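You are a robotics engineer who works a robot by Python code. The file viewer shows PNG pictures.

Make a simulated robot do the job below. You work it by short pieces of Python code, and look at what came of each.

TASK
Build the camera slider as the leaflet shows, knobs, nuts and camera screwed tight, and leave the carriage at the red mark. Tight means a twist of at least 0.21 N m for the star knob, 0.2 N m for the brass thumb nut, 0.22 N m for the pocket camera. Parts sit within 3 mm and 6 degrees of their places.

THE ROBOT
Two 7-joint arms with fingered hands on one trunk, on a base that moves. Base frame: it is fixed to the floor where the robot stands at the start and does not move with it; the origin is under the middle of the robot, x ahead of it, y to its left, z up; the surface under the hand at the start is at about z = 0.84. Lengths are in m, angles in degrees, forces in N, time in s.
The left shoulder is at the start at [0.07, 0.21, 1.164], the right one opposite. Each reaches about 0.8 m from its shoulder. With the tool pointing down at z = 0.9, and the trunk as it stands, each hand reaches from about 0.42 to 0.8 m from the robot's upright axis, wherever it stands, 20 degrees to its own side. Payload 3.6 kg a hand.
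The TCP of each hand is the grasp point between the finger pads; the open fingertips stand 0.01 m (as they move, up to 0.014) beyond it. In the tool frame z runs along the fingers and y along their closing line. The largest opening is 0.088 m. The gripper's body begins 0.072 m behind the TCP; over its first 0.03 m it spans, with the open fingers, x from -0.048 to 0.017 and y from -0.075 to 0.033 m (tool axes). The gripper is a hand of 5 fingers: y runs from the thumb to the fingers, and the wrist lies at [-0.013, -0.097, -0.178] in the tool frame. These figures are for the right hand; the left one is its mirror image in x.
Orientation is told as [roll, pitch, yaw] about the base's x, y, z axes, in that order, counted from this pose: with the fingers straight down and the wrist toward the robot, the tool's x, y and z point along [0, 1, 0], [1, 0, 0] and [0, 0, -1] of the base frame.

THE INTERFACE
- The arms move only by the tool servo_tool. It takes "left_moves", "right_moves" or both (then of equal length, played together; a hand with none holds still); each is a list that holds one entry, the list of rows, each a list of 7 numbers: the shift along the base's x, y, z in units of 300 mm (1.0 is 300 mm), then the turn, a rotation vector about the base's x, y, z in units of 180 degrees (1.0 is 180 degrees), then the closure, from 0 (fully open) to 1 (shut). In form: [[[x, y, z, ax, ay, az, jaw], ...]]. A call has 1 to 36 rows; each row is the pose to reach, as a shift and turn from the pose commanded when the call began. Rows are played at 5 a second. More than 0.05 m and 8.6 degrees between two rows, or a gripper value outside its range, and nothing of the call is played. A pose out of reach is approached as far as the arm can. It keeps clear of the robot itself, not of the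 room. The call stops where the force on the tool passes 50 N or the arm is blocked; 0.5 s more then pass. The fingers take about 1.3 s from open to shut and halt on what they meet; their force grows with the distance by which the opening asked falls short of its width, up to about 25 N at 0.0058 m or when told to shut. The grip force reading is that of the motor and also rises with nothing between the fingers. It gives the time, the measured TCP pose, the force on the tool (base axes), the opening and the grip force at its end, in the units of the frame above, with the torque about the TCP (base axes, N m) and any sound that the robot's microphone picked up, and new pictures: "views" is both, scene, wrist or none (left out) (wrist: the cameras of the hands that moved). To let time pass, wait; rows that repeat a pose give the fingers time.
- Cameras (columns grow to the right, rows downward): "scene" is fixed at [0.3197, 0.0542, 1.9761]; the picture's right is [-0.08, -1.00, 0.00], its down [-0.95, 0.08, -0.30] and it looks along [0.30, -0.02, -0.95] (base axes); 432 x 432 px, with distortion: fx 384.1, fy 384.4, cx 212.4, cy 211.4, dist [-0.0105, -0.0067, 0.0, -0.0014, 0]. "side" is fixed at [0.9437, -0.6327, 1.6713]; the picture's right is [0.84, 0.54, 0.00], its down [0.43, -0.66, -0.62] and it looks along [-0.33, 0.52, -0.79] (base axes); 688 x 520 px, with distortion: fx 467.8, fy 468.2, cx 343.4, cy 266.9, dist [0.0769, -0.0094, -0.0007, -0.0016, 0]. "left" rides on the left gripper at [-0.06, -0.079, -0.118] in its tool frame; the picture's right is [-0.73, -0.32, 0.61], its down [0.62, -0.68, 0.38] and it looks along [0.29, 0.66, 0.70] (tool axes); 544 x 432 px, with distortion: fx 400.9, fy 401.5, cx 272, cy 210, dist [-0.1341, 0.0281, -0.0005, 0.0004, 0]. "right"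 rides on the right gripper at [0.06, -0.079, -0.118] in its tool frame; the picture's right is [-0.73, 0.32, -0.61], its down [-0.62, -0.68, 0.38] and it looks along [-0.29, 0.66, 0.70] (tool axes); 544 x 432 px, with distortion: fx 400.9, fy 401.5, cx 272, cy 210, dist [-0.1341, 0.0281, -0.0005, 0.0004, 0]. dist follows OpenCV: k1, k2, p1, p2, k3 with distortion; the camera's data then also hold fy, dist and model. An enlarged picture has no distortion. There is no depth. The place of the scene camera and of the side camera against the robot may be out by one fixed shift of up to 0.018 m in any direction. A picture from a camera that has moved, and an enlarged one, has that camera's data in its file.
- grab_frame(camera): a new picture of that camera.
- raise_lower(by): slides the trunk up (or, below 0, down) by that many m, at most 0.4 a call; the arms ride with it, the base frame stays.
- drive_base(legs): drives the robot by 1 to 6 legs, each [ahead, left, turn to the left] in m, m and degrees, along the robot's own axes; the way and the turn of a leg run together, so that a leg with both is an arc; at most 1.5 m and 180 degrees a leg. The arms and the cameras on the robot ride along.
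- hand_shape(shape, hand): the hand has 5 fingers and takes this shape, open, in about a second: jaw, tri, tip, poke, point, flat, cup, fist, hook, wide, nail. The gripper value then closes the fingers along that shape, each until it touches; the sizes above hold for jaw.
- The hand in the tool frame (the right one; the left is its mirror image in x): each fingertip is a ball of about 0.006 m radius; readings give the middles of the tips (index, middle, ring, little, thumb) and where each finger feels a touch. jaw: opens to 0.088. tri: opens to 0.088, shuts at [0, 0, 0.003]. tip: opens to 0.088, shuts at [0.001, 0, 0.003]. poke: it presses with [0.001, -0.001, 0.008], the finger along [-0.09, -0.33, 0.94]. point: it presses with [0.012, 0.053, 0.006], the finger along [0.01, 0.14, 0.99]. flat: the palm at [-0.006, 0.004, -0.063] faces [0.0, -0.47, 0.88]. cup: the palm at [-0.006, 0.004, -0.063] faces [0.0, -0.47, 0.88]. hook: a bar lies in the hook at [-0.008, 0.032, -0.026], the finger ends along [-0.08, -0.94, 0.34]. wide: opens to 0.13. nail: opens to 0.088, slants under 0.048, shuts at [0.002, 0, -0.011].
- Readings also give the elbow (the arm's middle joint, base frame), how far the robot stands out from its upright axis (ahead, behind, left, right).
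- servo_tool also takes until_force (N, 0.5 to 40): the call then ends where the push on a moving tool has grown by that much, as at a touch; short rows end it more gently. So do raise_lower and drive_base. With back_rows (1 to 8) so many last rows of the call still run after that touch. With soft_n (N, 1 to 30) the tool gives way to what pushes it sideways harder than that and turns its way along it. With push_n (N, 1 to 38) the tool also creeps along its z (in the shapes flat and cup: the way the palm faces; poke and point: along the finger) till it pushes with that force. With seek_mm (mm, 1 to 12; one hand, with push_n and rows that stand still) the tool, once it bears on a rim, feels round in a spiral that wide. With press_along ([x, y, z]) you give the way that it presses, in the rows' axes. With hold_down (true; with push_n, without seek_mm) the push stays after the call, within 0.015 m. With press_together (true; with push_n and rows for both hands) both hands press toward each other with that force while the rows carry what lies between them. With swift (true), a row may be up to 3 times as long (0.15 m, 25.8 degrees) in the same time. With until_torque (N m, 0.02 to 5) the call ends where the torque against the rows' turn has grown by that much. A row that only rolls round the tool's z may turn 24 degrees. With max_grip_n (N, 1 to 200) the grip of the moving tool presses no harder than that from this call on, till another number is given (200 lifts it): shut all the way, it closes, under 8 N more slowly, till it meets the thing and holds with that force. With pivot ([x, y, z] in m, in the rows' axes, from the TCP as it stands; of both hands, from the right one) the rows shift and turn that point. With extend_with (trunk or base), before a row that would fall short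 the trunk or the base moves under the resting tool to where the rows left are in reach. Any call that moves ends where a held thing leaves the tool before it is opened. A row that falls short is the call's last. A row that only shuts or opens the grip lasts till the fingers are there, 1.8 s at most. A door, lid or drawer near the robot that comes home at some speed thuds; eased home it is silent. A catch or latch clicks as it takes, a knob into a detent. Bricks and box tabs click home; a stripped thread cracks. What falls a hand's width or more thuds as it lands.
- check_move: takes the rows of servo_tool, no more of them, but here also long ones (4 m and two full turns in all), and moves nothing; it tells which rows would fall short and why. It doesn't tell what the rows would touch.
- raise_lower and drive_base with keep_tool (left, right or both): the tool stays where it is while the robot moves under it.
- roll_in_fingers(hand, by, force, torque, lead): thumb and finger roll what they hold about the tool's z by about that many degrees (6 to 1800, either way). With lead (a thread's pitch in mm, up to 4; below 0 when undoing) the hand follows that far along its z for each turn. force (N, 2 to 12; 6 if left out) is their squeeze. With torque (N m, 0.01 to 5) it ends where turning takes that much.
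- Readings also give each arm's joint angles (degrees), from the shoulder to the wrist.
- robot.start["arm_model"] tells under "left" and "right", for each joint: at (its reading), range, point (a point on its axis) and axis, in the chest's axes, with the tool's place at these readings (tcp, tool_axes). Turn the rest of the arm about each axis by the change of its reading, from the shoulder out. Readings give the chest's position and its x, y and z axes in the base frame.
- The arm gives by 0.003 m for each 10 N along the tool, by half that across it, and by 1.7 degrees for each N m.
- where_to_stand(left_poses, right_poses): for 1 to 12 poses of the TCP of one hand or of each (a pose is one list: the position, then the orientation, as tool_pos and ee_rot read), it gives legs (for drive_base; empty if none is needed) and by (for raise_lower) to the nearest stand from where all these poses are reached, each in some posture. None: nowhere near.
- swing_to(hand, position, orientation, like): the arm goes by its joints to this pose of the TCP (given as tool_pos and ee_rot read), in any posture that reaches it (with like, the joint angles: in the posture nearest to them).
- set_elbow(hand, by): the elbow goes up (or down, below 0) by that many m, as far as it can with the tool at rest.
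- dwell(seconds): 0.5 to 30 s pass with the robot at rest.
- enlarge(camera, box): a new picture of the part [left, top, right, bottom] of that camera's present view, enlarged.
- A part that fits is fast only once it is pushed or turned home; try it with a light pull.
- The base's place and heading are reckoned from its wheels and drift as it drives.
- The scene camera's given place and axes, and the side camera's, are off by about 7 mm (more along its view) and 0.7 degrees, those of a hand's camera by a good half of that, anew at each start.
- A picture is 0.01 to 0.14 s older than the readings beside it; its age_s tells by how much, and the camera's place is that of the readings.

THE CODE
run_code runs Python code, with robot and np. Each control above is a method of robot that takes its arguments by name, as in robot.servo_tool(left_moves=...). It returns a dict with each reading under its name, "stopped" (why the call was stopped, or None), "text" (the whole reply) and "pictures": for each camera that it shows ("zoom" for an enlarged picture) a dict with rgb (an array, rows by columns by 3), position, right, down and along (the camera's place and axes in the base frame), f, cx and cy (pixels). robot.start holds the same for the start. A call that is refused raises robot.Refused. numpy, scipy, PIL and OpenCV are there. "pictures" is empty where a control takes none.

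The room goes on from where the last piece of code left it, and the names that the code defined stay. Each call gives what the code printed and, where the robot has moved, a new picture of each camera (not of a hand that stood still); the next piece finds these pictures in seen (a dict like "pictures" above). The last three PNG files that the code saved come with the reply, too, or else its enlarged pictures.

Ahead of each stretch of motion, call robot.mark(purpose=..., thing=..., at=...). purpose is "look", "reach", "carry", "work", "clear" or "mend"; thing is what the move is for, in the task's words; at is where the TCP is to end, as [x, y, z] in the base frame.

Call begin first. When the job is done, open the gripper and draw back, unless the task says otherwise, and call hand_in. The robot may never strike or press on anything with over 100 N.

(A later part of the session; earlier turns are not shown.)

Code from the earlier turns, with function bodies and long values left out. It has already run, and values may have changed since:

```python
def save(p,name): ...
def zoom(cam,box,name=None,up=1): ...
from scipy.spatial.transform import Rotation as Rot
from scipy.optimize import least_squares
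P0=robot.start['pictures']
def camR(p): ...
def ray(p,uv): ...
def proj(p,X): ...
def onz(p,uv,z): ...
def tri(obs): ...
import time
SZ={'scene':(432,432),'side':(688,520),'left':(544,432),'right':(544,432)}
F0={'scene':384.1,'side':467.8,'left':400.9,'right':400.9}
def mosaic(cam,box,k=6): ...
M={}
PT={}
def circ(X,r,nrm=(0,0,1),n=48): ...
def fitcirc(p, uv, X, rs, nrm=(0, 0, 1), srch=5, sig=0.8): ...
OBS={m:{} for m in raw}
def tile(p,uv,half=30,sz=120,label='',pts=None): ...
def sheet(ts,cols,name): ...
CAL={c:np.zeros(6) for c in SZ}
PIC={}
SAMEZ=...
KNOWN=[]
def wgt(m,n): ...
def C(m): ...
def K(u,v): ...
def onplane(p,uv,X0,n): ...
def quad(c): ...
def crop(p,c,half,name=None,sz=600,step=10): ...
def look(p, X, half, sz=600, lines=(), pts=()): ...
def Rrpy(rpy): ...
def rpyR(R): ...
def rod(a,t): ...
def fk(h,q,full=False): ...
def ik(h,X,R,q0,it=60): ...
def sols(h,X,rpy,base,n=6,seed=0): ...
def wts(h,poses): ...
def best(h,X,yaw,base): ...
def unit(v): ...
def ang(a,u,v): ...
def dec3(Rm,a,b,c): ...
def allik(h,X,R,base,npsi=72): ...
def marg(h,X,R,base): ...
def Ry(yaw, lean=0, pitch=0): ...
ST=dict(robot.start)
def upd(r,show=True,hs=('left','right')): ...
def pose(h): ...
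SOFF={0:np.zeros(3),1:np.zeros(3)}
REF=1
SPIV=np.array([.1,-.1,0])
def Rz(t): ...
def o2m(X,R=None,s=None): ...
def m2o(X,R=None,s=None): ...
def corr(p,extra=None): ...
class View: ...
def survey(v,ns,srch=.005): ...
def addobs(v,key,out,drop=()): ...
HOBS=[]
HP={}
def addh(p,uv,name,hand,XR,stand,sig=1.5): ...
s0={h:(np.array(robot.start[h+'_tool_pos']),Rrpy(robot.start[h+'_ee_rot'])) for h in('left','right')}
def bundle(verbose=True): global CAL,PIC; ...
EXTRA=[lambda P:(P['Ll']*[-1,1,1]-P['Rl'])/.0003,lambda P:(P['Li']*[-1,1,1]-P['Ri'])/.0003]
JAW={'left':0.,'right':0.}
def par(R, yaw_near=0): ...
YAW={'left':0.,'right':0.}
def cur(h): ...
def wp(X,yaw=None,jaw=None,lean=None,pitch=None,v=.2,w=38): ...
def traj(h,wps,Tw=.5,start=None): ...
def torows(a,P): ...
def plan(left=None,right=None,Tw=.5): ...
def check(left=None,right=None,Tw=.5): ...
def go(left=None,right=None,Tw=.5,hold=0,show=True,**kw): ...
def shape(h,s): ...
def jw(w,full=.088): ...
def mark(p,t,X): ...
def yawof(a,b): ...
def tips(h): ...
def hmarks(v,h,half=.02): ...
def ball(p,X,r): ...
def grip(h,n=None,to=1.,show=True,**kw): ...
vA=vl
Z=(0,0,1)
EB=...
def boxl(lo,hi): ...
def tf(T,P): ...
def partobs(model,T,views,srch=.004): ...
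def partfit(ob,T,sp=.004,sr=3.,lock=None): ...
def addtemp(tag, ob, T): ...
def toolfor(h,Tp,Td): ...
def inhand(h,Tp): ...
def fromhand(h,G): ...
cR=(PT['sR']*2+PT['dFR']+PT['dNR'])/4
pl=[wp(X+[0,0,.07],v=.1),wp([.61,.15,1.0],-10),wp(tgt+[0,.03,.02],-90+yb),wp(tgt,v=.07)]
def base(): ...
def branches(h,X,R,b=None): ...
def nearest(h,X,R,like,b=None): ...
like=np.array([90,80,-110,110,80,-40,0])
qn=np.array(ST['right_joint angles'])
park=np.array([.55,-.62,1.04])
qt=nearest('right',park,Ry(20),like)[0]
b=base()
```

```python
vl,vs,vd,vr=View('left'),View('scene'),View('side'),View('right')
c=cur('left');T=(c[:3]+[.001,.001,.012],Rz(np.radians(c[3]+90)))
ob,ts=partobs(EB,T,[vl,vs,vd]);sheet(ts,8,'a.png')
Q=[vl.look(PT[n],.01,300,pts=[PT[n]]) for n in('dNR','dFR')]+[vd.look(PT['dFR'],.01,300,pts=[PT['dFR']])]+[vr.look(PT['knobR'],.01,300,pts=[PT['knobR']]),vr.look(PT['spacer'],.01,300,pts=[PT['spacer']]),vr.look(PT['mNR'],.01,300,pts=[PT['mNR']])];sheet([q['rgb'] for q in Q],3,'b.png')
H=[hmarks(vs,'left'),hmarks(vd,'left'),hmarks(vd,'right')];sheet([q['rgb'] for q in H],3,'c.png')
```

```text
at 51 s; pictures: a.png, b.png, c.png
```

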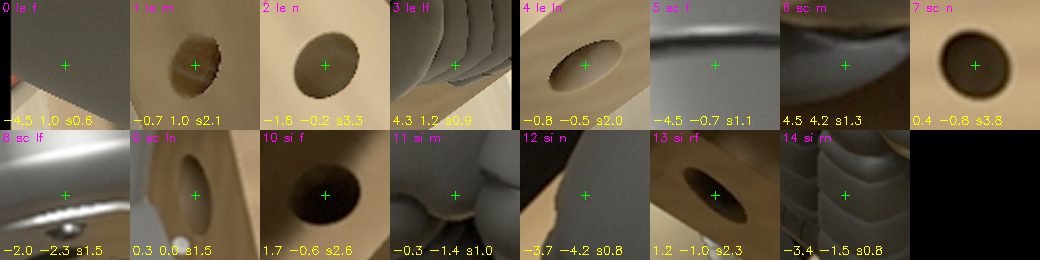

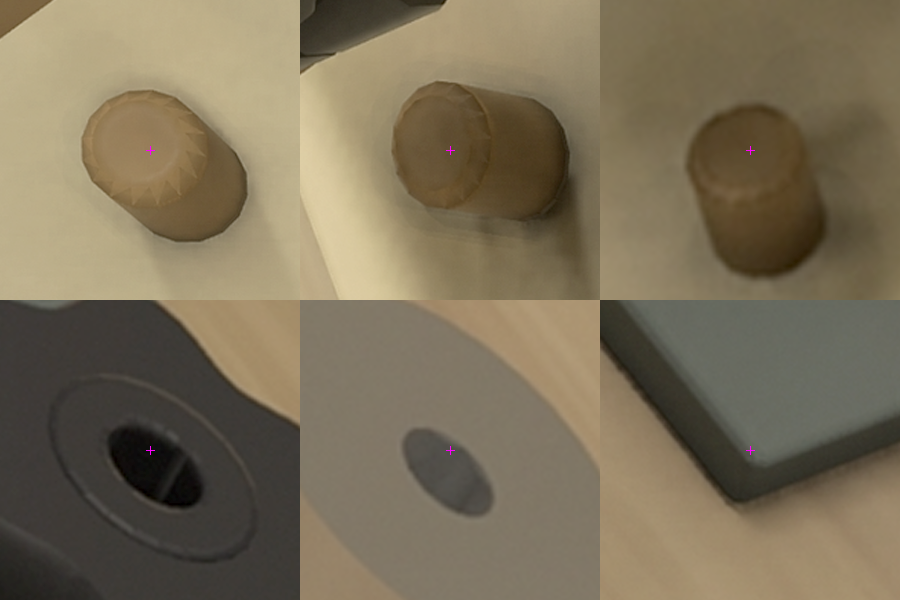

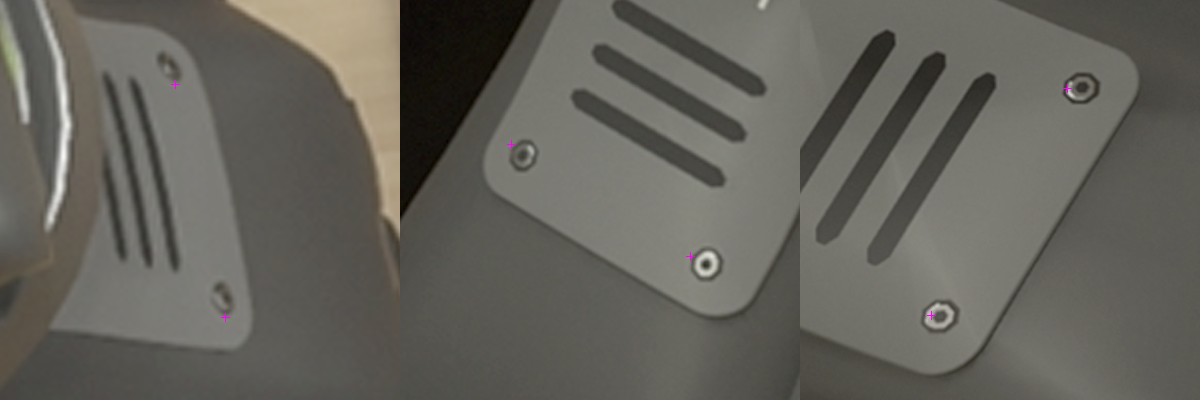

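```python
def bundle(verbose=True):
    global CAL,PIC
    keys=[m for m in OBS if len(OBS[m])];nm=sorted({n for m in keys for n in OBS[m]});ix={n:i for i,n in enumerate(nm)}
    cams=list(SZ);hp=[m for m in keys if M[m]['cam'] in('left','right')];sts=sorted(SOFF);hn=sorted(HP)
    o1=27;o2=o1+6*len(hp);o3=o2+3*len(sts);o4=o3+3*len(hn)
    x0=np.concatenate([CAL[c] for c in cams]+[np.zeros(3)]+[PIC.get(m,np.zeros(6)) for m in hp]+[SOFF[s] for s in sts]+[HP[n] for n in hn]+[PT[n] for n in nm])
    Rn=np.array([camR(M[m]) for m in keys]);Pn=np.array([M[m]['position'] for m in keys]);ci=np.array([cams.index(M[m]['cam']) for m in keys]);ish=np.array([m in hp for m in keys]);sI=np.array([sts.index(M[m].get('stand',0)) for m in keys])
    ob=[(j,ix[n],(np.array(u)-[M[m]['cx'],M[m]['cy']])/M[m]['f'],wgt(m,n)/M[m]['f']) for j,m in enumerate(keys) for n,u in OBS[m].items()]
    oj,oi,ou,ow=[np.array(a) for a in zip(*ob)]
    hj=np.array([keys.index(h[0]+'0') for h in HOBS]);hi=np.array([hn.index(h[1]) for h in HOBS]);hX=np.array([h[3] for h in HOBS]);hR=np.array([h[4] for h in HOBS]);hs=np.array([sts.index(h[5]) for h in HOBS]);hu=np.array([h[6] for h in HOBS])
    hk=[]
    for h in HOBS:
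        pc=h[3]+h[4]@[.06*(1 if h[2]=='right' else -1),-.079,-.118];d=[np.linalg.norm(M[m]['position']-pc)+(M[m]['cam']!=h[2])+(M[m]['stand']!=h[5]) for m in hp];hk.append(int(np.argmin(d)) if min(d)<.003 else -1)
    hk=np.array(hk);hw=np.array([(.8 if a>=0 else 2.5)/(6*F0[h[0]]) for h,a in zip(HOBS,hk)]);Rh=Rn[ish][hk];Ph=Pn[ish][hk]
    gs=[[ix[n] for n in g if n in ix] for g in SAMEZ];gs=[g for g in gs if len(g)>1]
    def f(x,rep=False):
        cal=x[:24].reshape(4,6);sh=x[24:27];e=x[o1:o2].reshape(-1,6);so=x[o2:o3].reshape(-1,3);H=x[o3:o4].reshape(-1,3);X=x[o4:].reshape(-1,3)
        c=cal[ci].copy();c[ish]+=e;R=Rn@Rot.from_rotvec(c[:,:3]).as_matrix();Pp=Pn+np.where(ish[:,None],np.einsum('nij,nj->ni',Rn,c[:,3:]),c[:,3:])
        Qs=Rot.from_rotvec(np.outer(so[:,2],[0,0,1])).as_matrix();ts=np.c_[so[:,:2],np.zeros(len(so))]+SPIV
        R[ish]=Qs[sI[ish]]@R[ish];Pp[ish]=np.einsum('nij,nj->ni',Qs[sI[ish]],Pp[ish]-SPIV)+ts[sI[ish]]
        Cc=np.einsum('nij,ni->nj',R[oj],X[oi]-Pp[oj]);d=(Cc[:,:2]/Cc[:,2:]-ou)/np.maximum(ow,.00012/Cc[:,2])[:,None]
        Y=hX+np.einsum('nij,nj->ni',hR,H[hi]);eh=e[hk]*(hk>=0)[:,None];Y=Y+np.einsum('nij,nj->ni',Rh,eh[:,3:])+np.cross(np.einsum('nij,nj->ni',Rh,eh[:,:3]),Y-Ph)
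        Y=np.einsum('nij,nj->ni',Qs[hs],Y-SPIV)+ts[hs];Ch=np.einsum('nij,ni->nj',R[hj],Y-Pp[hj]);dh=(Ch[:,:2]/Ch[:,2:]-hu)/hw[:,None]
        if rep:
            for j,m in enumerate(keys):
                bad={nm[oi[t]]:d[t].round(1).tolist() for t in np.where(oj==j)[0] if np.abs(d[t]).max()>2.8}
                if bad or j>=len(keys)-4: print(m,'rms',np.sqrt((d[oj==j]**2).mean()).round(2),bad,'' if m not in hp else (np.degrees(e[hp.index(m),:3]).round(2),(Rn[j]@e[hp.index(m),3:]*1e3).round(2)))
            print('hand marks rms',np.sqrt((dh**2).mean()).round(2),np.abs(dh).max().round(1),'reading errors rms',np.degrees(e[:,:3].std()).round(3),(e[:,3:].std()*1e3).round(2))
        r=[d.ravel(),dh.ravel(),(e/np.r_[[np.radians(.1)]*3,[.0008]*3]).ravel(),sh/.008]
        for i,cn in enumerate(cams): r+=[cal[i,:3]/np.radians(.5),(cal[i,3:]-sh)/.006] if cn in('scene','side') else [cal[i,:3]/np.radians(.3),cal[i,3:]/.003]
        for i,s in enumerate(sts): r.append(so[i]/(np.array([1e-5,1e-5,1e-5]) if s==REF else np.array([.004,.004,.008])*(1 if s==0 else 3)))
        for g in gs: z=X[g,2];r.append((z-z.mean())/.0002)
        for n,Yk,s in KNOWN: r.append((X[ix[n]]-Yk)/s)
        if EXTRA:
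            Pd=dict(zip(nm,X));Pd.update(zip(hn,H))
            for ee in EXTRA: r.append(np.atleast_1d(ee(Pd)))
        r.append((x[o3:]-x0[o3:])/.3)
        return np.concatenate(r)
    s=least_squares(f,x0,x_scale=1e-3,loss='soft_l1',f_scale=2.,max_nfev=25,ftol=1e-5);x=s.x
    CAL={c:x[6*i:6*i+6].copy() for i,c in enumerate(cams)};PIC={m:x[o1+6*i:o1+6*i+6].copy() for i,m in enumerate(hp)}
    for i,t in enumerate(sts): SOFF[t]=x[o2+3*i:o2+3*i+3].copy()
    for i,n in enumerate(hn): HP[n]=x[o3+3*i:o3+3*i+3].copy()
    for n in nm: PT[n]=x[o4+3*ix[n]:o4+3*ix[n]+3].copy()
    if verbose:
        f(x,True);sd=np.sqrt(np.diag(np.linalg.pinv(s.jac.T@s.jac)))
        for i,c in enumerate(cams): print(c,np.degrees(CAL[c][:3]).round(2),(CAL[c][3:]*1000).round(1),'+-',(sd[6*i+3:6*i+6]*1000).round(1))
        print('stands',{t:(SOFF[t]*[1e3,1e3,57.3]).round(2).tolist() for t in sts},'sd of points',(np.median(sd[o4:].reshape(-1,3),0)*1000).round(2))
addobs(vl,'left5',{'dNR':vl.tov(Q[0],(138,144)),'dFR':vl.tov(Q[1],(136,144))})
addobs(vr,'right2',{'knobR':vr.tov(Q[3],(154,167)),'spacer':vr.tov(Q[4],(148,172))})
for q,h,us in((H[0],'left',{'Ll':(169,66),'Li':(222,298)}),(H[1],'left',{'Li':(123,155),'Ll':(306,264)}),(H[2],'right',{'Ri':(281,88),'Rl':(140,316)})):
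    for n,u in us.items(): addh(q,u,n,h,pose(h),1,2.)
EXTRA+=[lambda P:(np.linalg.norm(P['sL']-P['sR'])-.380)/.0002]
ob=[ob[i] for i in(1,2,4,7,9,10,13)];addtemp('B1',ob,T)
t0=time.time();bundle();print(time.time()-t0)
T=partfit(ob,T)
for n in('sL','dFL','dNL','sR','dFR','dNR','bNL'):print(n,PT[n])
print('bottom hole',tf(T,[0,0,-.04]),'tcp',cur('left'))
```

```text
scene_A rms 2.51 {'ca_A_n': [-0.8, 3.4]} 
side_B0 rms 0.11 {} 
left5 rms 0.32 {} (array([ 0.05,  0.12, -0.21]), array([ 0.87, -0.13, -0.41]))
right2 rms 0.25 {} (array([ 0.03, -0.01,  0.01]), array([ 0.01,  0.07, -0.01]))
scene_B1 rms 1.08 {} 
hand marks rms 1.27 5.9 reading errors rms 0.071 0.4
scene [-0.34  0.25  0.66] [13.4 -3.2 -8.6] +- [1.1 1.  2.5]
side [0.39 0.27 0.13] [13.7 -8.5  1.3] +- [1.3 0.8 2.5]
left [ 0.05 -0.13  0.  ] [ 0.3 -1.6 -3.7] +- [1.5 1.  1.7]
right [0.07 0.02 0.01] [ 1.1 -0.7  3.3] +- [1.7 1.2 1.7]
stands {0: [1.29, -1.6, -0.1], 1: [-0.0, 0.0, 0.0]} sd of points [0.58 0.55 2.4 ]
3.9269659519195557
part at [ 0.5309 -0.3722  0.9707] rpy [-1.56  1.57  0.26] res {'lem': [-0.24, -0.5], 'len': [0.21, -0.41], 'leln': [0.17, -0.11], 'scn': [-0.34, -0.17], 'scln': [-0.22, -0.08], 'sif': [0.4, -0.07], 'sirf': [-0.02, 0.25]}
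sL [0.5327 0.0069 0.9187]
dFL [0.5794 0.0064 0.872 ]
dNL [0.4855 0.0066 0.872 ]
sR [ 0.5313 -0.3731  0.9186]
dFR [ 0.5785 -0.3728  0.872 ]
dNR [ 0.4848 -0.3728  0.872 ]
bNL [0.4688 0.036  0.8613]
bottom hole [ 0.5298 -0.3733  0.9307] tcp [  0.5295  -0.3742   0.9572 -90.5     -0.3     -0.       1.    ]
at 51 s; pictures: none, as the robot has not moved
```

```python
T=partfit(ob,(T[0],Rot.from_euler('xyz',[-.3,-.3,-.4],degrees=True).as_matrix()),sr=.5)
ZB=PT['bNL'][2];cR=(PT['sR']*2+PT['dFR']+PT['dNR'])/4;yb=yawof('sL','sR')-90
G=inhand('left',T)
Xn,o=toolfor('left',T,(np.r_[cR[:2],ZB+.04],Rz(np.radians(yb))));print(Xn,o)
r=go([wp(Xn+[0,0,.063],v=.02,w=4,**o),wp(Xn+[0,0,.052],v=.015),wp(Xn+[0,0,.014],v=.025),wp(Xn+[0,0,-.002],v=.015)],Tw=.3,until_force=5)
print(fromhand('left',G)[0])
```

```text
part at [ 0.5309 -0.3725  0.9706] rpy [-0.75  0.87  0.32] res {'lem': [-0.27, -0.71], 'len': [0.36, -0.38], 'leln': [0.08, 0.05], 'scn': [-0.26, -0.06], 'scln': [-0.32, -0.25], 'sif': [0.17, -0.16], 'sirf': [0.19, 0.33]}
[ 0.5303 -0.3745  0.8878] {'yaw': np.float64(-91.02897672657231), 'lean': np.float64(0.5542265307253302), 'pitch': np.float64(0.7620450539414811)}
t 56.0 stopped: stopped in row 20 (left hand): the force on the tool changed by as much as was asked; the commanded pose now lies on the row's line, as far along as the tool got
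  left [0.5322, -0.374, 0.887] [0.8, 0.5, -91.0] F [0.3, -0.2, 0.4] T [-0.02, -0.03, 0.0] w 0.0224 g 16.1 q [76.7, -8.7, -92.8, 76.1, 80.6, -49.7, -6.8]
   | left_touch: [[-0.0072, 0.0141, 0.003], [0.0085, 0.0143, 0.0038], -, -, [0.0002, -0.0159, 0.0017]]
   | left joints allow a turn about the tool's z of: [40.0, -80.0]
   | stopped in row 20 (left hand): the force on the tool changed by as much as was asked; the commanded pose now lies on the row's line, as far along as the tool got
[ 0.5334 -0.3724  0.9005]
at 56 s; pictures: scene, left, side
```

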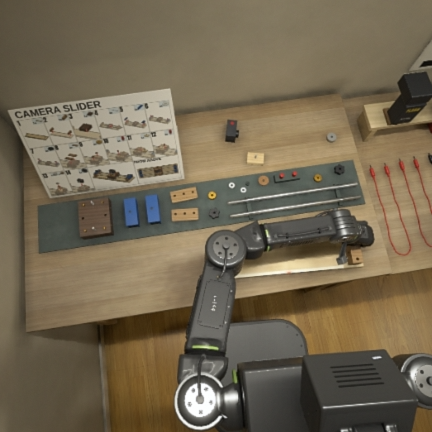

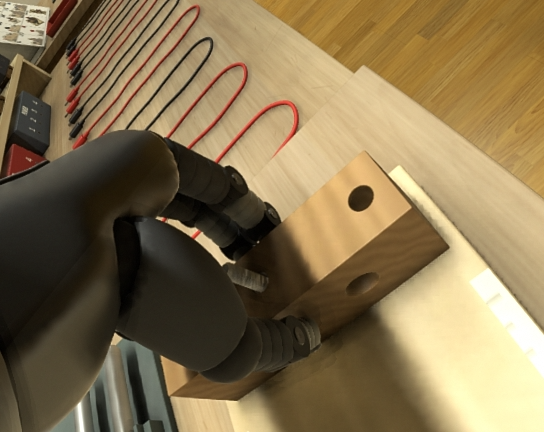

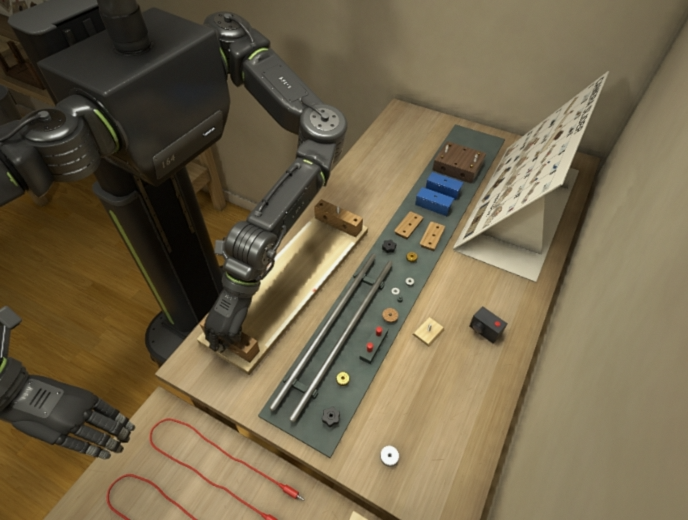

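```python
sc,si,le,ri=C('scene0'),C('side0'),C('left0'),C('right0')
def rodl(p,A,B,r=.006):
    A=np.array(A);B=np.array(B);u=unit(B-A);n=unit(np.cross(u,A-p['position']));return [np.array([A+s*r*n,B+s*r*n]) for s in(1,-1)]+[circ(E,.004,u,25)[list(range(25))+[0]] for E in(A,B)]
RODS={'n':[onz(sc,(1261,641),.863),onz(sc,(2052,520),.863)],'f':[onz(sc,(1247,564),.863),onz(sc,(2030,445),.863)]}
print(RODS,[np.linalg.norm(a-b) for a,b in RODS.values()])
Q=[]
for p in(sc,si,le):
    for e in('n','f'): Q.append(look(p,RODS[e][0],.016,300,lines=rodl(p,*RODS[e])))
for p in(sc,si,ri):
    for e in('n','f'): Q.append(look(p,RODS[e][1],.016,300,lines=rodl(p,*RODS[e])))
sheet([q['rgb'] for q in Q],4,'a.png')
vs,vd=View('scene'),View('side')
CAR={'l':([0,.033,0],Z,.0035),'r':([0,-.033,0],Z,.0035),'rf':([.027,-.045,-.017],(0,-1,0),.0062),'rn':([-.027,-.045,-.017],(0,-1,0),.0062),'lf':([.027,.045,-.017],(0,1,0),.0062),'ln':([-.027,.045,-.017],(0,1,0),.0062)}
Tc=((PT['car_l']+PT['car_r'])/2,Rz(np.radians(yawof('car_l','car_r')-90)))
ob,ts=partobs(CAR,Tc,[vs,vd],.002);sheet(ts,8,'b.png');Tc=partfit([o for o in ob if not(o[0].cam=='scene' and len(o[3])==2)],Tc,sr=.3)
```

```text
{'n': [array([ 0.6512, -0.0314,  0.863 ]), array([ 0.6783, -0.4381,  0.863 ])], 'f': [array([ 0.6921, -0.0286,  0.863 ]), array([ 0.7195, -0.4352,  0.863 ])]} [np.float64(0.40756969450292047), np.float64(0.4075060497944187)]
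part at [0.681  0.3676 0.8829] rpy [ 0.01 -0.01  3.74] res {'scl': [-0.1, -0.04], 'scr': [-0.03, -0.12], 'sil': [-0.02, 0.04], 'sir': [-0.04, 0.13], 'sirf': [-0.01, -0.1], 'sirn': [-0.13, -0.01]}
at 56 s; pictures: a.png, b.png
```

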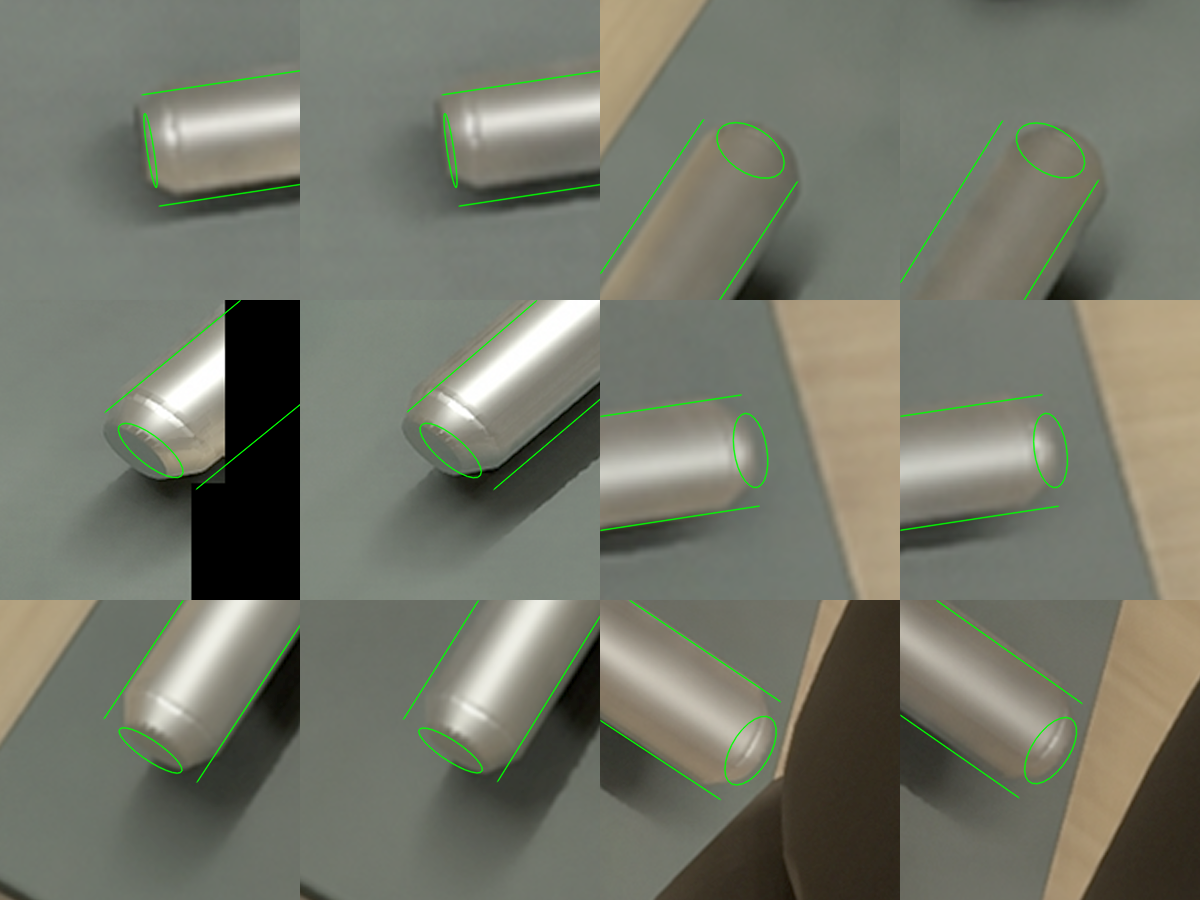

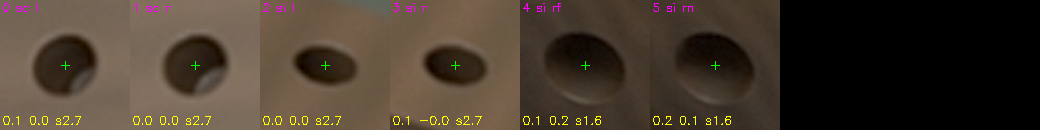

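```python
for e in RODS: RODS[e]=[RODS[e][0]+[.0007,.0006,.0003],RODS[e][1]+[.0007,0,.0003]]
X=cur('left')[:3]
mark('clear','second end block',X+[0,0,.07]);grip('left',to=jw(.046),show=False)
go([wp(X+[0,.004,.075],-90,lean=0,pitch=0,v=.12)],Tw=.3,show=False)
shape('left','wide');shape('right','tri')
yC=Rot.from_matrix(Tc[1]).as_euler('xyz',degrees=True)[2]+90
gC=tf(Tc,[.008,0,-.016]);gR=np.mean(RODS['n'],0);yR=float(np.degrees(np.arctan2(*(RODS['n'][0]-RODS['n'][1])[1::-1])))-90;print(gC,yC,gR,yR)
pl=[wp([.57,.02,.99],-50),wp(gC+[0,-.01,.085],yC,jw(.108,.13)),wp(gC+[0,0,.05],v=.08)]
pr=[wp([.62,-.42,1.0],10,v=.1),wp(gR+[0,0,.07],yR,jw(.028),v=.1),wp(gR+[0,0,.035],v=.06)]
check(pl+[wp(gC)],pr+[wp(gR)])
```

```text
left wide 0.1288 [[-0.0051, 0.0702, -0.0117], [0.0105, 0.0704, -0.0103], [0.0236, 0.0673, -0.0113], [0.039, 0.0583, -0.0236], [0.0012, -0.0702, -0.0124]]
right tri 0.0862 [[0.0069, 0.0495, 0.0016], [-0.0067, 0.0499, 0.0031], [-0.021, -0.0057, -0.0439], [-0.0302, -0.0079, -0.0485], [-0.0005, -0.0515, 0.0015]]
[0.689  0.3682 0.8669] 93.74245246886028 [ 0.6654 -0.2344  0.8633] 3.8152143296273238
35 rows: left hand would fall short: row 30, 31, 32, 33, 34, 35 (row 30: joint 5, 6 at its end (1 is at the shoulder); short by 0.011 m and 196.0 degrees; another posture of the arm reaches the last pose; with extend_with the robot looks for a place from which the rows are in reach)
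left fingertips at the last pose, as now bent (base frame): [[0.689, 0.438, 0.879], [0.674, 0.438, 0.878], [0.661, 0.438, 0.881], [0.645, 0.431, 0.9], [0.693, 0.296, 0.88]]
right fingertips at the last pose, as now bent (base frame): [[0.714, -0.223, 0.862], [0.716, -0.237, 0.861], [0.661, -0.254, 0.908], [0.66, -0.263, 0.912], [0.616, -0.236, 0.863]]
at 61 s; pictures: scene, left, side
```

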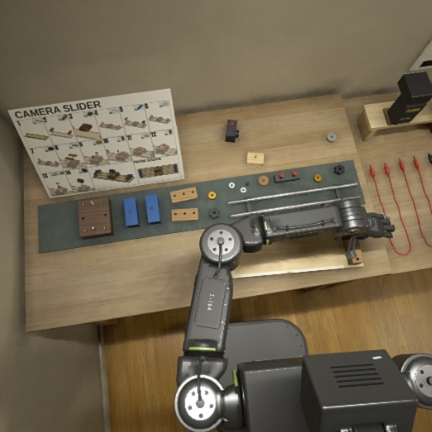

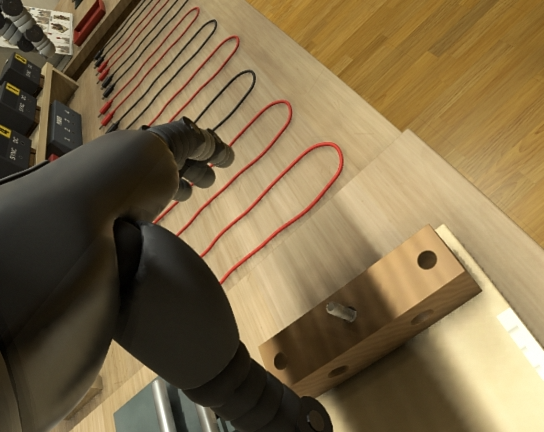

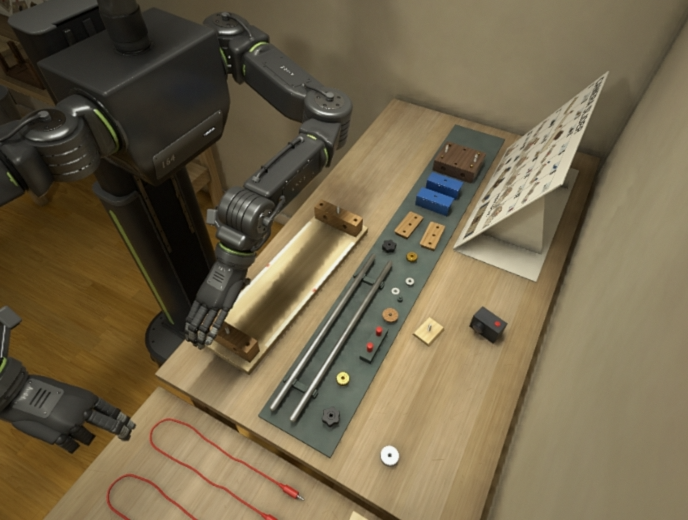

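```python
def torows(a,P):
    X0,Ra=m2o(a[:3],Ry(*a[3:6]));rows=[];last=np.zeros(3)
    for p in P:
        X,R=m2o(p[:3],Ry(*p[3:6]));v=Rot.from_matrix(R@Ra.T).as_rotvec();n=np.linalg.norm(v)
        if n>1e-6:
            v2=v*(n-2*np.pi)/n
            if np.linalg.norm(v2-last)<np.linalg.norm(v-last): v=v2
        last=v;rows.append([float(u) for u in np.r_[(X-X0)/.3,v/np.pi,np.clip(p[6],0,1)]])
    return rows
r=check(pl+[wp(gC)],pr+[wp(gR)])
```

```text
35 rows: every row is in reach
left fingertips at the last pose, as now bent (base frame): [[0.689, 0.438, 0.879], [0.674, 0.438, 0.878], [0.661, 0.438, 0.881], [0.645, 0.431, 0.9], [0.693, 0.296, 0.88]]
right fingertips at the last pose, as now bent (base frame): [[0.714, -0.223, 0.862], [0.716, -0.237, 0.861], [0.661, -0.254, 0.908], [0.66, -0.263, 0.912], [0.616, -0.236, 0.863]]
at 61 s; pictures: scene, side
```

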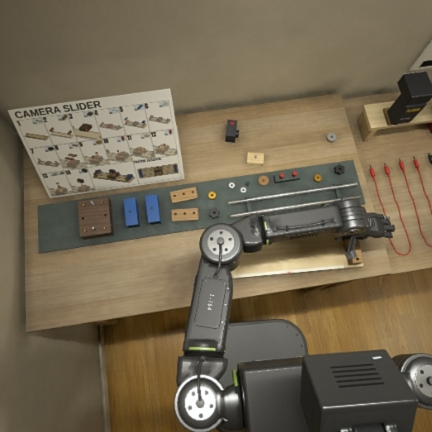

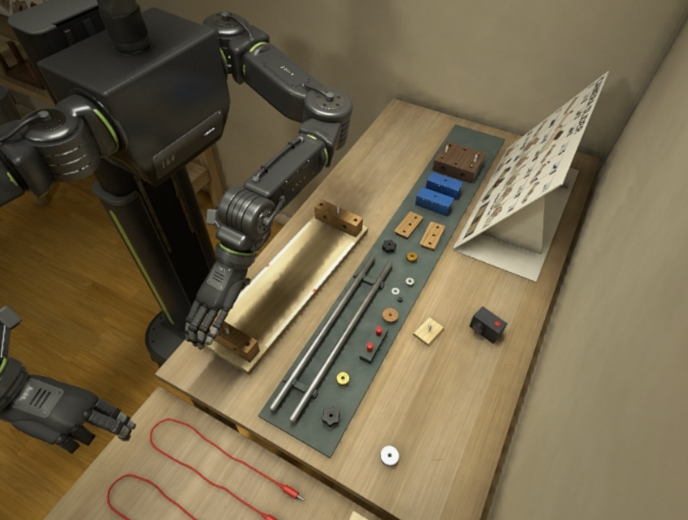

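```python
mark('reach','carriage (left hand) and first rod (right hand)',gC)
go(pl,pr);print(ST['left_fingertips'],ST['right_fingertips'])
vl,vr,vs,vd=View('left'),View('right'),View('scene'),View('side')
ob,ts=partobs(CAR,Tc,[vl,vd],.003);sheet(ts,8,'a.png')
o2,t2=survey(vr,['cork','w1','w2'],.003);sheet(t2,8,'b.png')
H=[hmarks(vs,'right'),hmarks(vd,'right'),vr.look(gR,.03,400,lines=rodl(vr.c(),*RODS['n'])+rodl(vr.c(),*RODS['f'])+[ball(vr.c(),p,.006) for p in tips('right')[[0,1,4]]])];sheet([q['rgb'] for q in H],3,'c.png')
```

```text
t 69.1 stopped: None
  left [0.6881, 0.3676, 0.9169] [0.2, 0.0, 93.7] F [-0.2, -0.6, -0.6] T [-0.02, -0.03, -0.01] w 0.1079 g 0.1 q [108.3, 49.0, -136.6, 72.5, 77.3, -78.7, 119.0]
  right [0.666, -0.2304, 0.8984] [0.2, 0.2, 4.0] F [0.0, -0.4, 0.6] T [-0.01, -0.01, 0.0] w 0.029 g 0.2 q [81.5, 41.0, -96.3, 111.2, 43.3, -69.3, 76.7]
   | left joints allow a turn about the tool's z of: [90.0, -10.0]
   | right joints allow a turn about the tool's z of: [100.0, -130.0]
[[-0.0055, 0.0596, -0.0034], [0.0093, 0.06, -0.0029], [0.0232, 0.0614, -0.0062], [0.036, 0.0577, -0.0228], [0.0001, -0.0605, -0.0035]] [[0.0066, 0.021, 0.0029], [-0.0071, 0.0195, 0.0033], [-0.0207, -0.0058, -0.0478], [-0.0304, -0.0071, -0.0516], [0.0004, -0.0208, 0.0016]]
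at 69 s; pictures: scene, right, left, side, a.png, b.png, c.png
```

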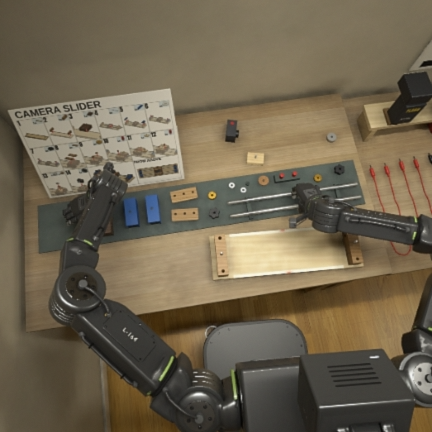

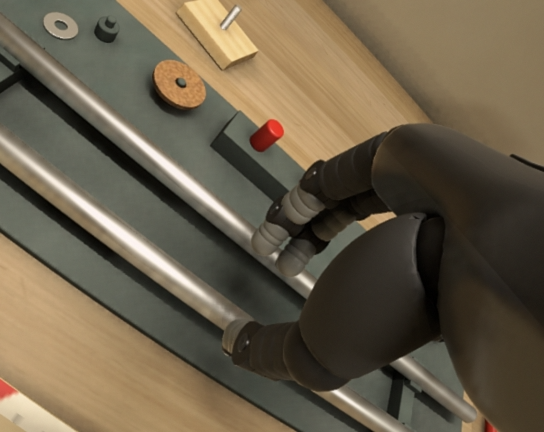

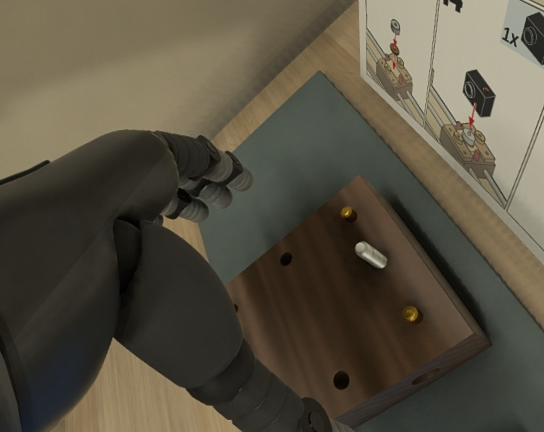

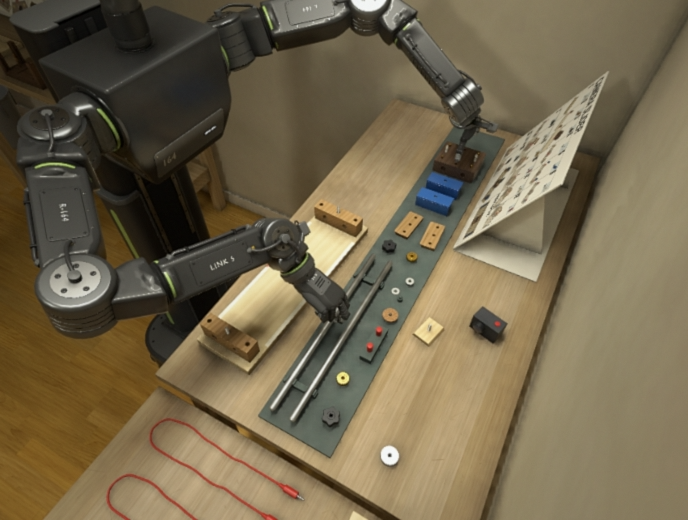

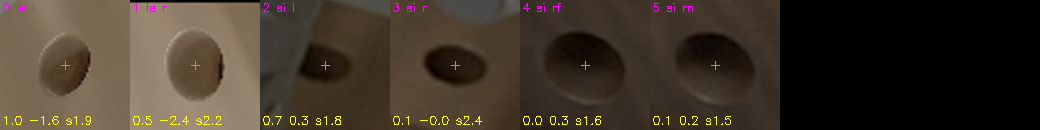

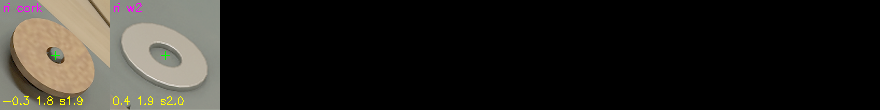

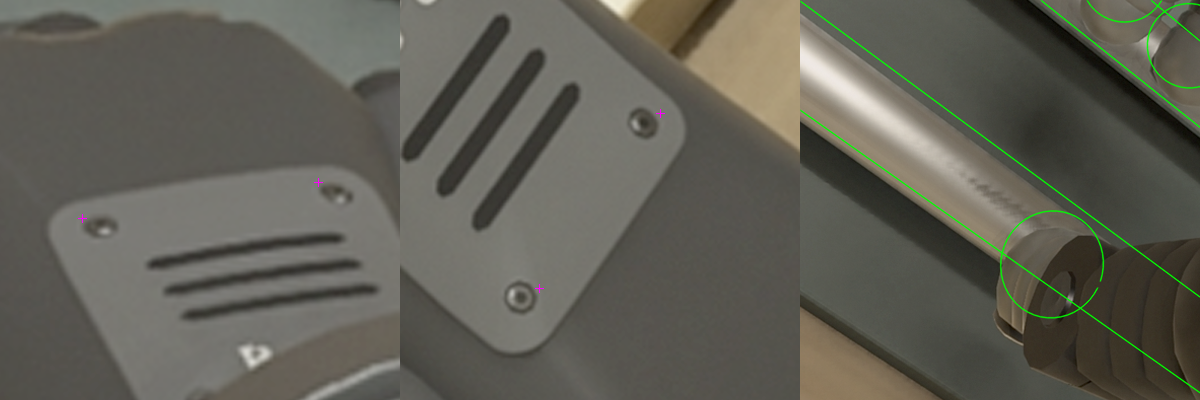

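```python
addobs(vl,'left6',{'car_l':ob[0][2],'car_r':ob[1][2]});addobs(vr,'right3',o2)
for q,us in((H[0],{'Ri':(101,227),'Rl':(336,194)}),(H[1],{'Ri':(243,123),'Rl':(120,297)})):
    for n,u in us.items(): addh(q,u,n,'right',pose('right'),1,2.)
bundle()
EST={}
def fixfrom(v):
    h=v.cam;e=PIC[v.key];Rn=camR(v.virt);X,R=pose(h);w=Rn@e[:3];EST[h]=(ST['t'],X+Rn@e[3:]+np.cross(w,X-v.virt['position']),Rot.from_rotvec(w).as_matrix()@R);print(h,'true-read',((EST[h][1]-X)*1e3).round(1))
def tpose(h):
    if h in EST and EST[h][0]==ST['t']: return o2m(EST[h][1],EST[h][2])
    return o2m(*pose(h))
def cur(h):
    X,R=tpose(h);p=par(R,YAW[h]);YAW[h]=p[0];return np.r_[X,p,JAW[h]]
def toolfor(h,Tp,Td):
    X,R=tpose(h);Rr=Td[1]@Tp[1].T;Xn=Td[0]+Rr@(X-Tp[0]);p=par(Rr@R,YAW[h]);return Xn,dict(yaw=p[0],lean=p[1],pitch=p[2])
def inhand(h,Tp): X,R=tpose(h);return (R.T@(Tp[0]-X),R.T@Tp[1])
def fromhand(h,G): X,R=tpose(h);return (X+R@G[0],R@G[1])
def tips(h): X,R=tpose(h);return X+np.array(ST[h+'_fingertips'])@R.T
_go=go
def go(left=None,right=None,Tw=.5,**kw):
    T=plan(left,right,Tw);prev={h:tpose(h) for h in('left','right')}
    r=_go(left,right,Tw,**kw)
    for h in('left','right'):
        if h in T and (r['stopped'] or any(a in kw for a in('soft_n','push_n'))): continue
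        Xp=m2o(T[h][1][-1,:3] if h in T else prev[h][0]);X,R=pose(h)
        if np.linalg.norm(Xp-X)<.0045: EST[h]=(ST['t'],.5*(Xp+X),R)
    return r
_grip=grip
def grip(h,n=None,to=1.,**kw):
    prev={a:tpose(a) for a in('left','right')};r=_grip(h,n,to,**kw)
    for a in prev:
        X,R=pose(a);Xp=m2o(prev[a][0])
        if np.linalg.norm(Xp-X)<.004: EST[a]=(ST['t'],.75*Xp+.25*X,R)
    return r
fixfrom(vl);fixfrom(vr)
Tc=((PT['car_l']+PT['car_r'])/2,Rz(np.radians(yawof('car_l','car_r')-90)));gC=tf(Tc,[.008,0,-.018])
go([wp(gC,yC,v=.04)],[wp(gR+[0,0,.001],yR,jw(.026),v=.03)],Tw=.3,until_force=6)
if not ST['stopped']:
    r=robot.servo_tool(left_moves=[[[0,0,0,0,0,0,1.]]],right_moves=[[[0,0,0,0,0,0,1.]]],max_grip_n=22,views='none');JAW.update(left=1.,right=1.);upd(r);print(ST['left_fingertips'],ST['right_fingertips'])
```

```text
scene_A rms 2.53 {'ca_A_n': [-0.7, 3.5]} 
right2 rms 0.15 {} (array([ 0.02, -0.01,  0.  ]), array([ 0.52,  0.57, -0.28]))
scene_B1 rms 1.03 {} 
left6 rms 0.29 {} (array([-0.04, -0.04,  0.  ]), array([-0.54, -1.04,  0.7 ]))
right3 rms 0.21 {} (array([ 0.09, -0.01,  0.  ]), array([0.27, 1.  , 1.04]))
hand marks rms 1.24 6.0 reading errors rms 0.068 0.55
scene [-0.32  0.26  0.62] [13.2 -2.6 -8.7] +- [1.1 1.  2.4]
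side [0.39 0.24 0.09] [14.8 -8.2  1.3] +- [1.3 0.7 2.5]
left [ 0.03 -0.15 -0.03] [ 0.2 -1.3 -3.6] +- [1.4 1.  1.7]
right [ 0.04  0.06 -0.05] [ 1.2 -0.9  3.1] +- [1.6 1.2 1.7]
stands {0: [1.56, -1.25, -0.09], 1: [-0.0, 0.0, 0.0]} sd of points [0.56 0.53 2.36]
left true-read [-0.7 -1.1  0.7]
right true-read [0.4 1.2 1.1]
t 71.8 stopped: None
  left [0.6908, 0.3697, 0.8644] [0.2, 0.0, 93.7] F [-0.2, 0.1, 0.9] T [0.03, 0.02, 0.01] w 0.1079 g 0.0 q [101.4, 46.3, -137.8, 67.9, 77.9, -72.7, 121.0]
  right [0.6633, -0.2383, 0.8636] [0.1, 0.2, 3.4] F [-0.1, 0.7, -0.5] T [-0.01, -0.04, -0.01] w 0.0246 g 0.0 q [77.7, 41.0, -97.4, 109.4, 39.0, -67.0, 78.1]
   | left joints allow a turn about the tool's z of: [80.0, -20.0]
   | right joints allow a turn about the tool's z of: [100.0, -130.0]
t 74.6 stopped: None
  left [0.6892, 0.3679, 0.8676] [-0.1, 0.8, 93.4] F [-2.1, -1.8, 8.3] T [-0.48, -0.11, -0.19] w 0.0848 g 21.6 q [101.7, 46.7, -137.4, 68.1, 78.2, -72.4, 120.2]
  right [0.6634, -0.2385, 0.8631] [0.1, 0.2, 3.4] F [-0.6, -0.1, 0.1] T [-0.02, 0.0, -0.01] w 0.0062 g 22.6 q [77.6, 40.7, -97.4, 108.9, 39.0, -66.8, 78.0]
   | left_mean force: [-0.87, -1.12, 3.14]
   | left_touch: [[-0.006, 0.0445, -0.0159], [0.0088, 0.0447, 0.0032], [0.0229, 0.0439, -0.0002], -, [-0.0009, -0.045, -0.0139]]
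   | right_mean force: [0.32, -0.13, 0.17]
   | right_touch: [[0.0077, 0.0061, 0.0015], [-0.0075, 0.0066, 0.003], -, -, [0.0001, -0.0052, 0.0021]]
   | left joints allow a turn about the tool's z of: [80.0, -20.0]
   | right joints allow a turn about the tool's z of: [100.0, -130.0]
[[-0.0055, 0.0499, -0.0003], [0.0096, 0.0477, 0.0033], [0.0232, 0.0472, 0.0], [0.0361, 0.049, -0.0173], [0.0002, -0.0527, 0.0003]] [[0.0075, 0.0089, 0.003], [-0.0075, 0.0092, 0.003], [-0.0212, -0.0059, -0.0548], [-0.032, -0.006, -0.0594], [-0.0004, -0.009, 0.0021]]
at 75 s; pictures: scene, right, left, side
```

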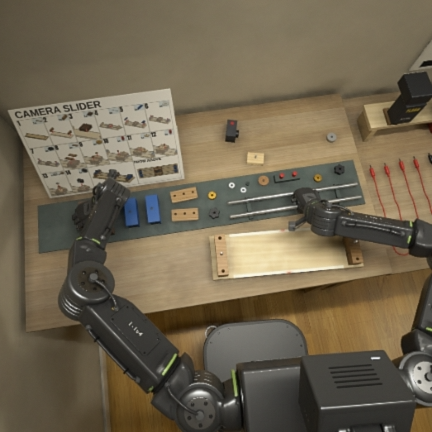

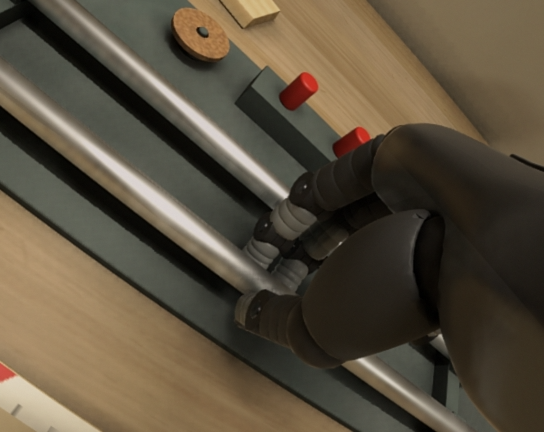

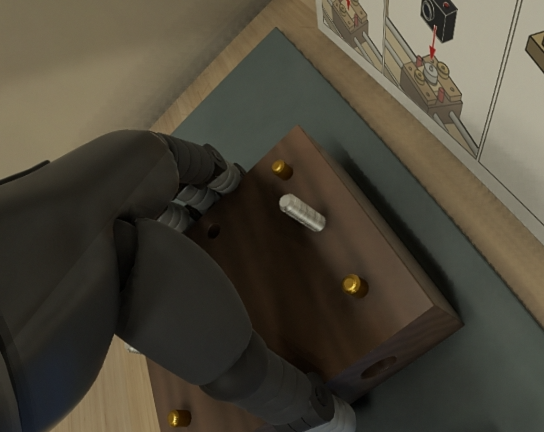

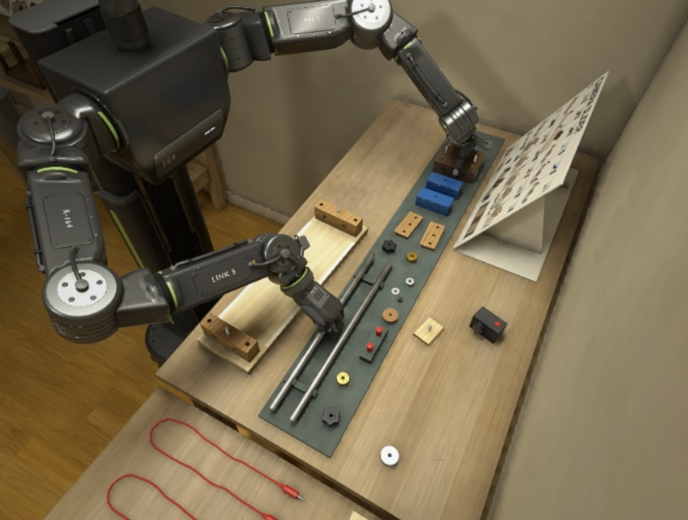

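```python
for v in(vl,vr,vA):
    X,R=v.tool[v.cam];print(v.cam,R.T@(v.virt['position']-X),[ (z['position']-v.virt['position']).round(4) for z in v.z][:3],v.full['age_s'])
r=robot.grab_frame(camera='right');print(r.keys(),r['text'])
for h in('left','right'):
    X,R=s0[h];print(h,R.T@(P0[h]['position']-X),(R.T@camR(P0[h])).round(4).tolist())
    X,R=pose(h);print(h,R.T@(seen[h]['position']-X),(R.T@camR(seen[h])).round(4).tolist())
```

```text
left [-0.0607 -0.0772 -0.1164] [array([0., 0., 0.]), array([0., 0., 0.])] 0.036
right [ 0.0592 -0.0815 -0.1159] [array([0., 0., 0.]), array([0., 0., 0.]), array([0., 0., 0.])] 0.039
left [-0.0598 -0.0795 -0.1163] [array([0., 0., 0.]), array([0., 0., 0.]), array([0., 0., 0.])] 0.038
dict_keys(['stopped', 'text', 'taken', 'pictures']) taken
left [-0.0582 -0.0784 -0.1169] [[-0.7256, 0.6249, 0.2881], [-0.3231, -0.6791, 0.6591], [0.6075, 0.3852, 0.6947]]
left [-0.0599 -0.0802 -0.1173] [[-0.7244, 0.6253, 0.2902], [-0.3251, -0.6811, 0.6561], [0.6079, 0.381, 0.6967]]
right [ 0.0615 -0.0803 -0.1182] [[-0.7265, -0.6231, -0.2897], [0.3207, -0.6803, 0.659], [-0.6078, 0.3859, 0.6941]]
right [ 0.0612 -0.078  -0.1177] [[-0.7265, -0.6234, -0.2889], [0.3228, -0.6809, 0.6574], [-0.6066, 0.3844, 0.696]]
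at 75 s; pictures: none, as the robot has not moved
```

```python
def orth(A): u,s,vt=np.linalg.svd(np.array(A,float));return u@vt
MT={'left':(np.array([-.06,-.079,-.1177]),orth([[-0.7258,0.6241,0.2892],[-0.3229,-0.6803,0.6579],[0.6075,0.3841,0.6954]])),'right':(np.array([.06,-.079,-.1177]),orth([[-0.7258,-0.6241,-0.2892],[0.3229,-0.6803,0.6579],[-0.6075,0.3841,0.6954]]))}
def camtool(p,e=np.zeros(6)):
    Rn=camR(p);R=Rn@Rot.from_rotvec(e[:3]).as_matrix()@MT[p['cam']][1].T;return np.array(p['position'])+Rn@e[3:]-R@MT[p['cam']][0],R
def relink():
    for i,h in enumerate(HOBS):
        for m in OBS:
            if M[m]['cam']==h[2] and M[m].get('stand')==h[5] and len(OBS[m]):
                X,R=camtool(M[m])
                if np.linalg.norm(X-h[3])<.0055: HOBS[i]=h[:3]+(X,R)+h[5:]
def fixfrom(v):
    h=v.cam;X,R=camtool(v.virt,PIC[v.key]);EST[h]=(ST['t'],X,R);print(h,'true-read',((X-pose(h)[0])*1e3).round(1),'true',o2m(X))
relink();bundle();print(HP)
for m in OBS:
    if m in PIC: print(m,(camR(M[m])@PIC[m][3:]*1e3).round(1),np.degrees(PIC[m][:3]).round(2))
for n in('sL','dFL','dNL','sR','dFR','dNR','bNL','mkF','mkN','w2'):print(n,PT[n])
```

```text
right2 rms 0.08 {} (array([0.03, 0.02, 0.02]), array([-0.24, -0.34,  0.48]))
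scene_B1 rms 0.12 {} 
left6 rms 0.28 {} (array([-0.05, -0.04, -0.  ]), array([-0.7 , -1.28,  0.55]))
right3 rms 0.2 {} (array([ 0.02,  0.01, -0.05]), array([0.99, 0.31, 0.89]))
hand marks rms 0.99 4.8 reading errors rms 0.028 0.62
scene [-0.33  0.31  0.66] [ 13.   -1.3 -10. ] +- [1.  1.  2.4]
side [0.42 0.25 0.13] [13.7 -7.9 -0.5] +- [1.2 0.7 2.4]
left [ 0.08 -0.09  0.01] [ 0.2 -0.9 -3. ] +- [1.4 0.9 1.6]
right [0.01 0.   0.01] [-0.4 -0.5  2.3] +- [1.5 1.1 1.6]
stands {0: [1.42, -2.41, -0.04], 1: [-0.0, 0.0, 0.0]} sd of points [0.56 0.54 2.29]
{'Ll': array([ 0.0232,  0.0007, -0.0966]), 'Li': array([-0.0012,  0.0006, -0.0969]), 'Ri': array([ 0.0011,  0.0008, -0.0971]), 'Rl': array([-0.0231,  0.0007, -0.0966])}
left0 [-0.7 -0.7 -0.4] [-0.03 -0.01  0.05]
right0 [ 0.8  0.5 -1.1] [-0.02  0.01  0.03]
left1 [-0.5  0.7 -0.2] [ 0.02  0.02 -0.07]
right1 [ 0.6 -1.   0.9] [-0.   -0.01 -0.01]
left2 [ 0.5 -0.4 -0.4] [ 0.02  0.01 -0.02]
left3 [0.1 0.7 0.1] [ 0.02 -0.01 -0.01]
left4 [ 0.3  0.2 -0.3] [ 0.01 -0.01  0.  ]
left_B0 [-0.   0.7  0.1] [ 0.04 -0.01  0.01]
left5 [-1.1  0.4 -0.7] [-0.04  0.07  0.01]
right2 [-0.2 -0.3  0.5] [0.03 0.02 0.02]
left6 [-0.7 -1.3  0.5] [-0.05 -0.04 -0.  ]
right3 [1.  0.3 0.9] [ 0.02  0.01 -0.05]
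sL [0.5323 0.0075 0.9174]
dFL [0.5794 0.0071 0.8708]
dNL [0.4853 0.0072 0.8708]
sR [ 0.531  -0.3725  0.9174]
dFR [ 0.5781 -0.3723  0.8708]
dNR [ 0.4841 -0.3721  0.8708]
bNL [0.4684 0.0366 0.8601]
mkF [ 0.5884 -0.183   0.8601]
mkN [ 0.4752 -0.1827  0.8602]
w2 [ 0.7366 -0.0823  0.8469]
at 75 s; pictures: none, as the robot has not moved
```

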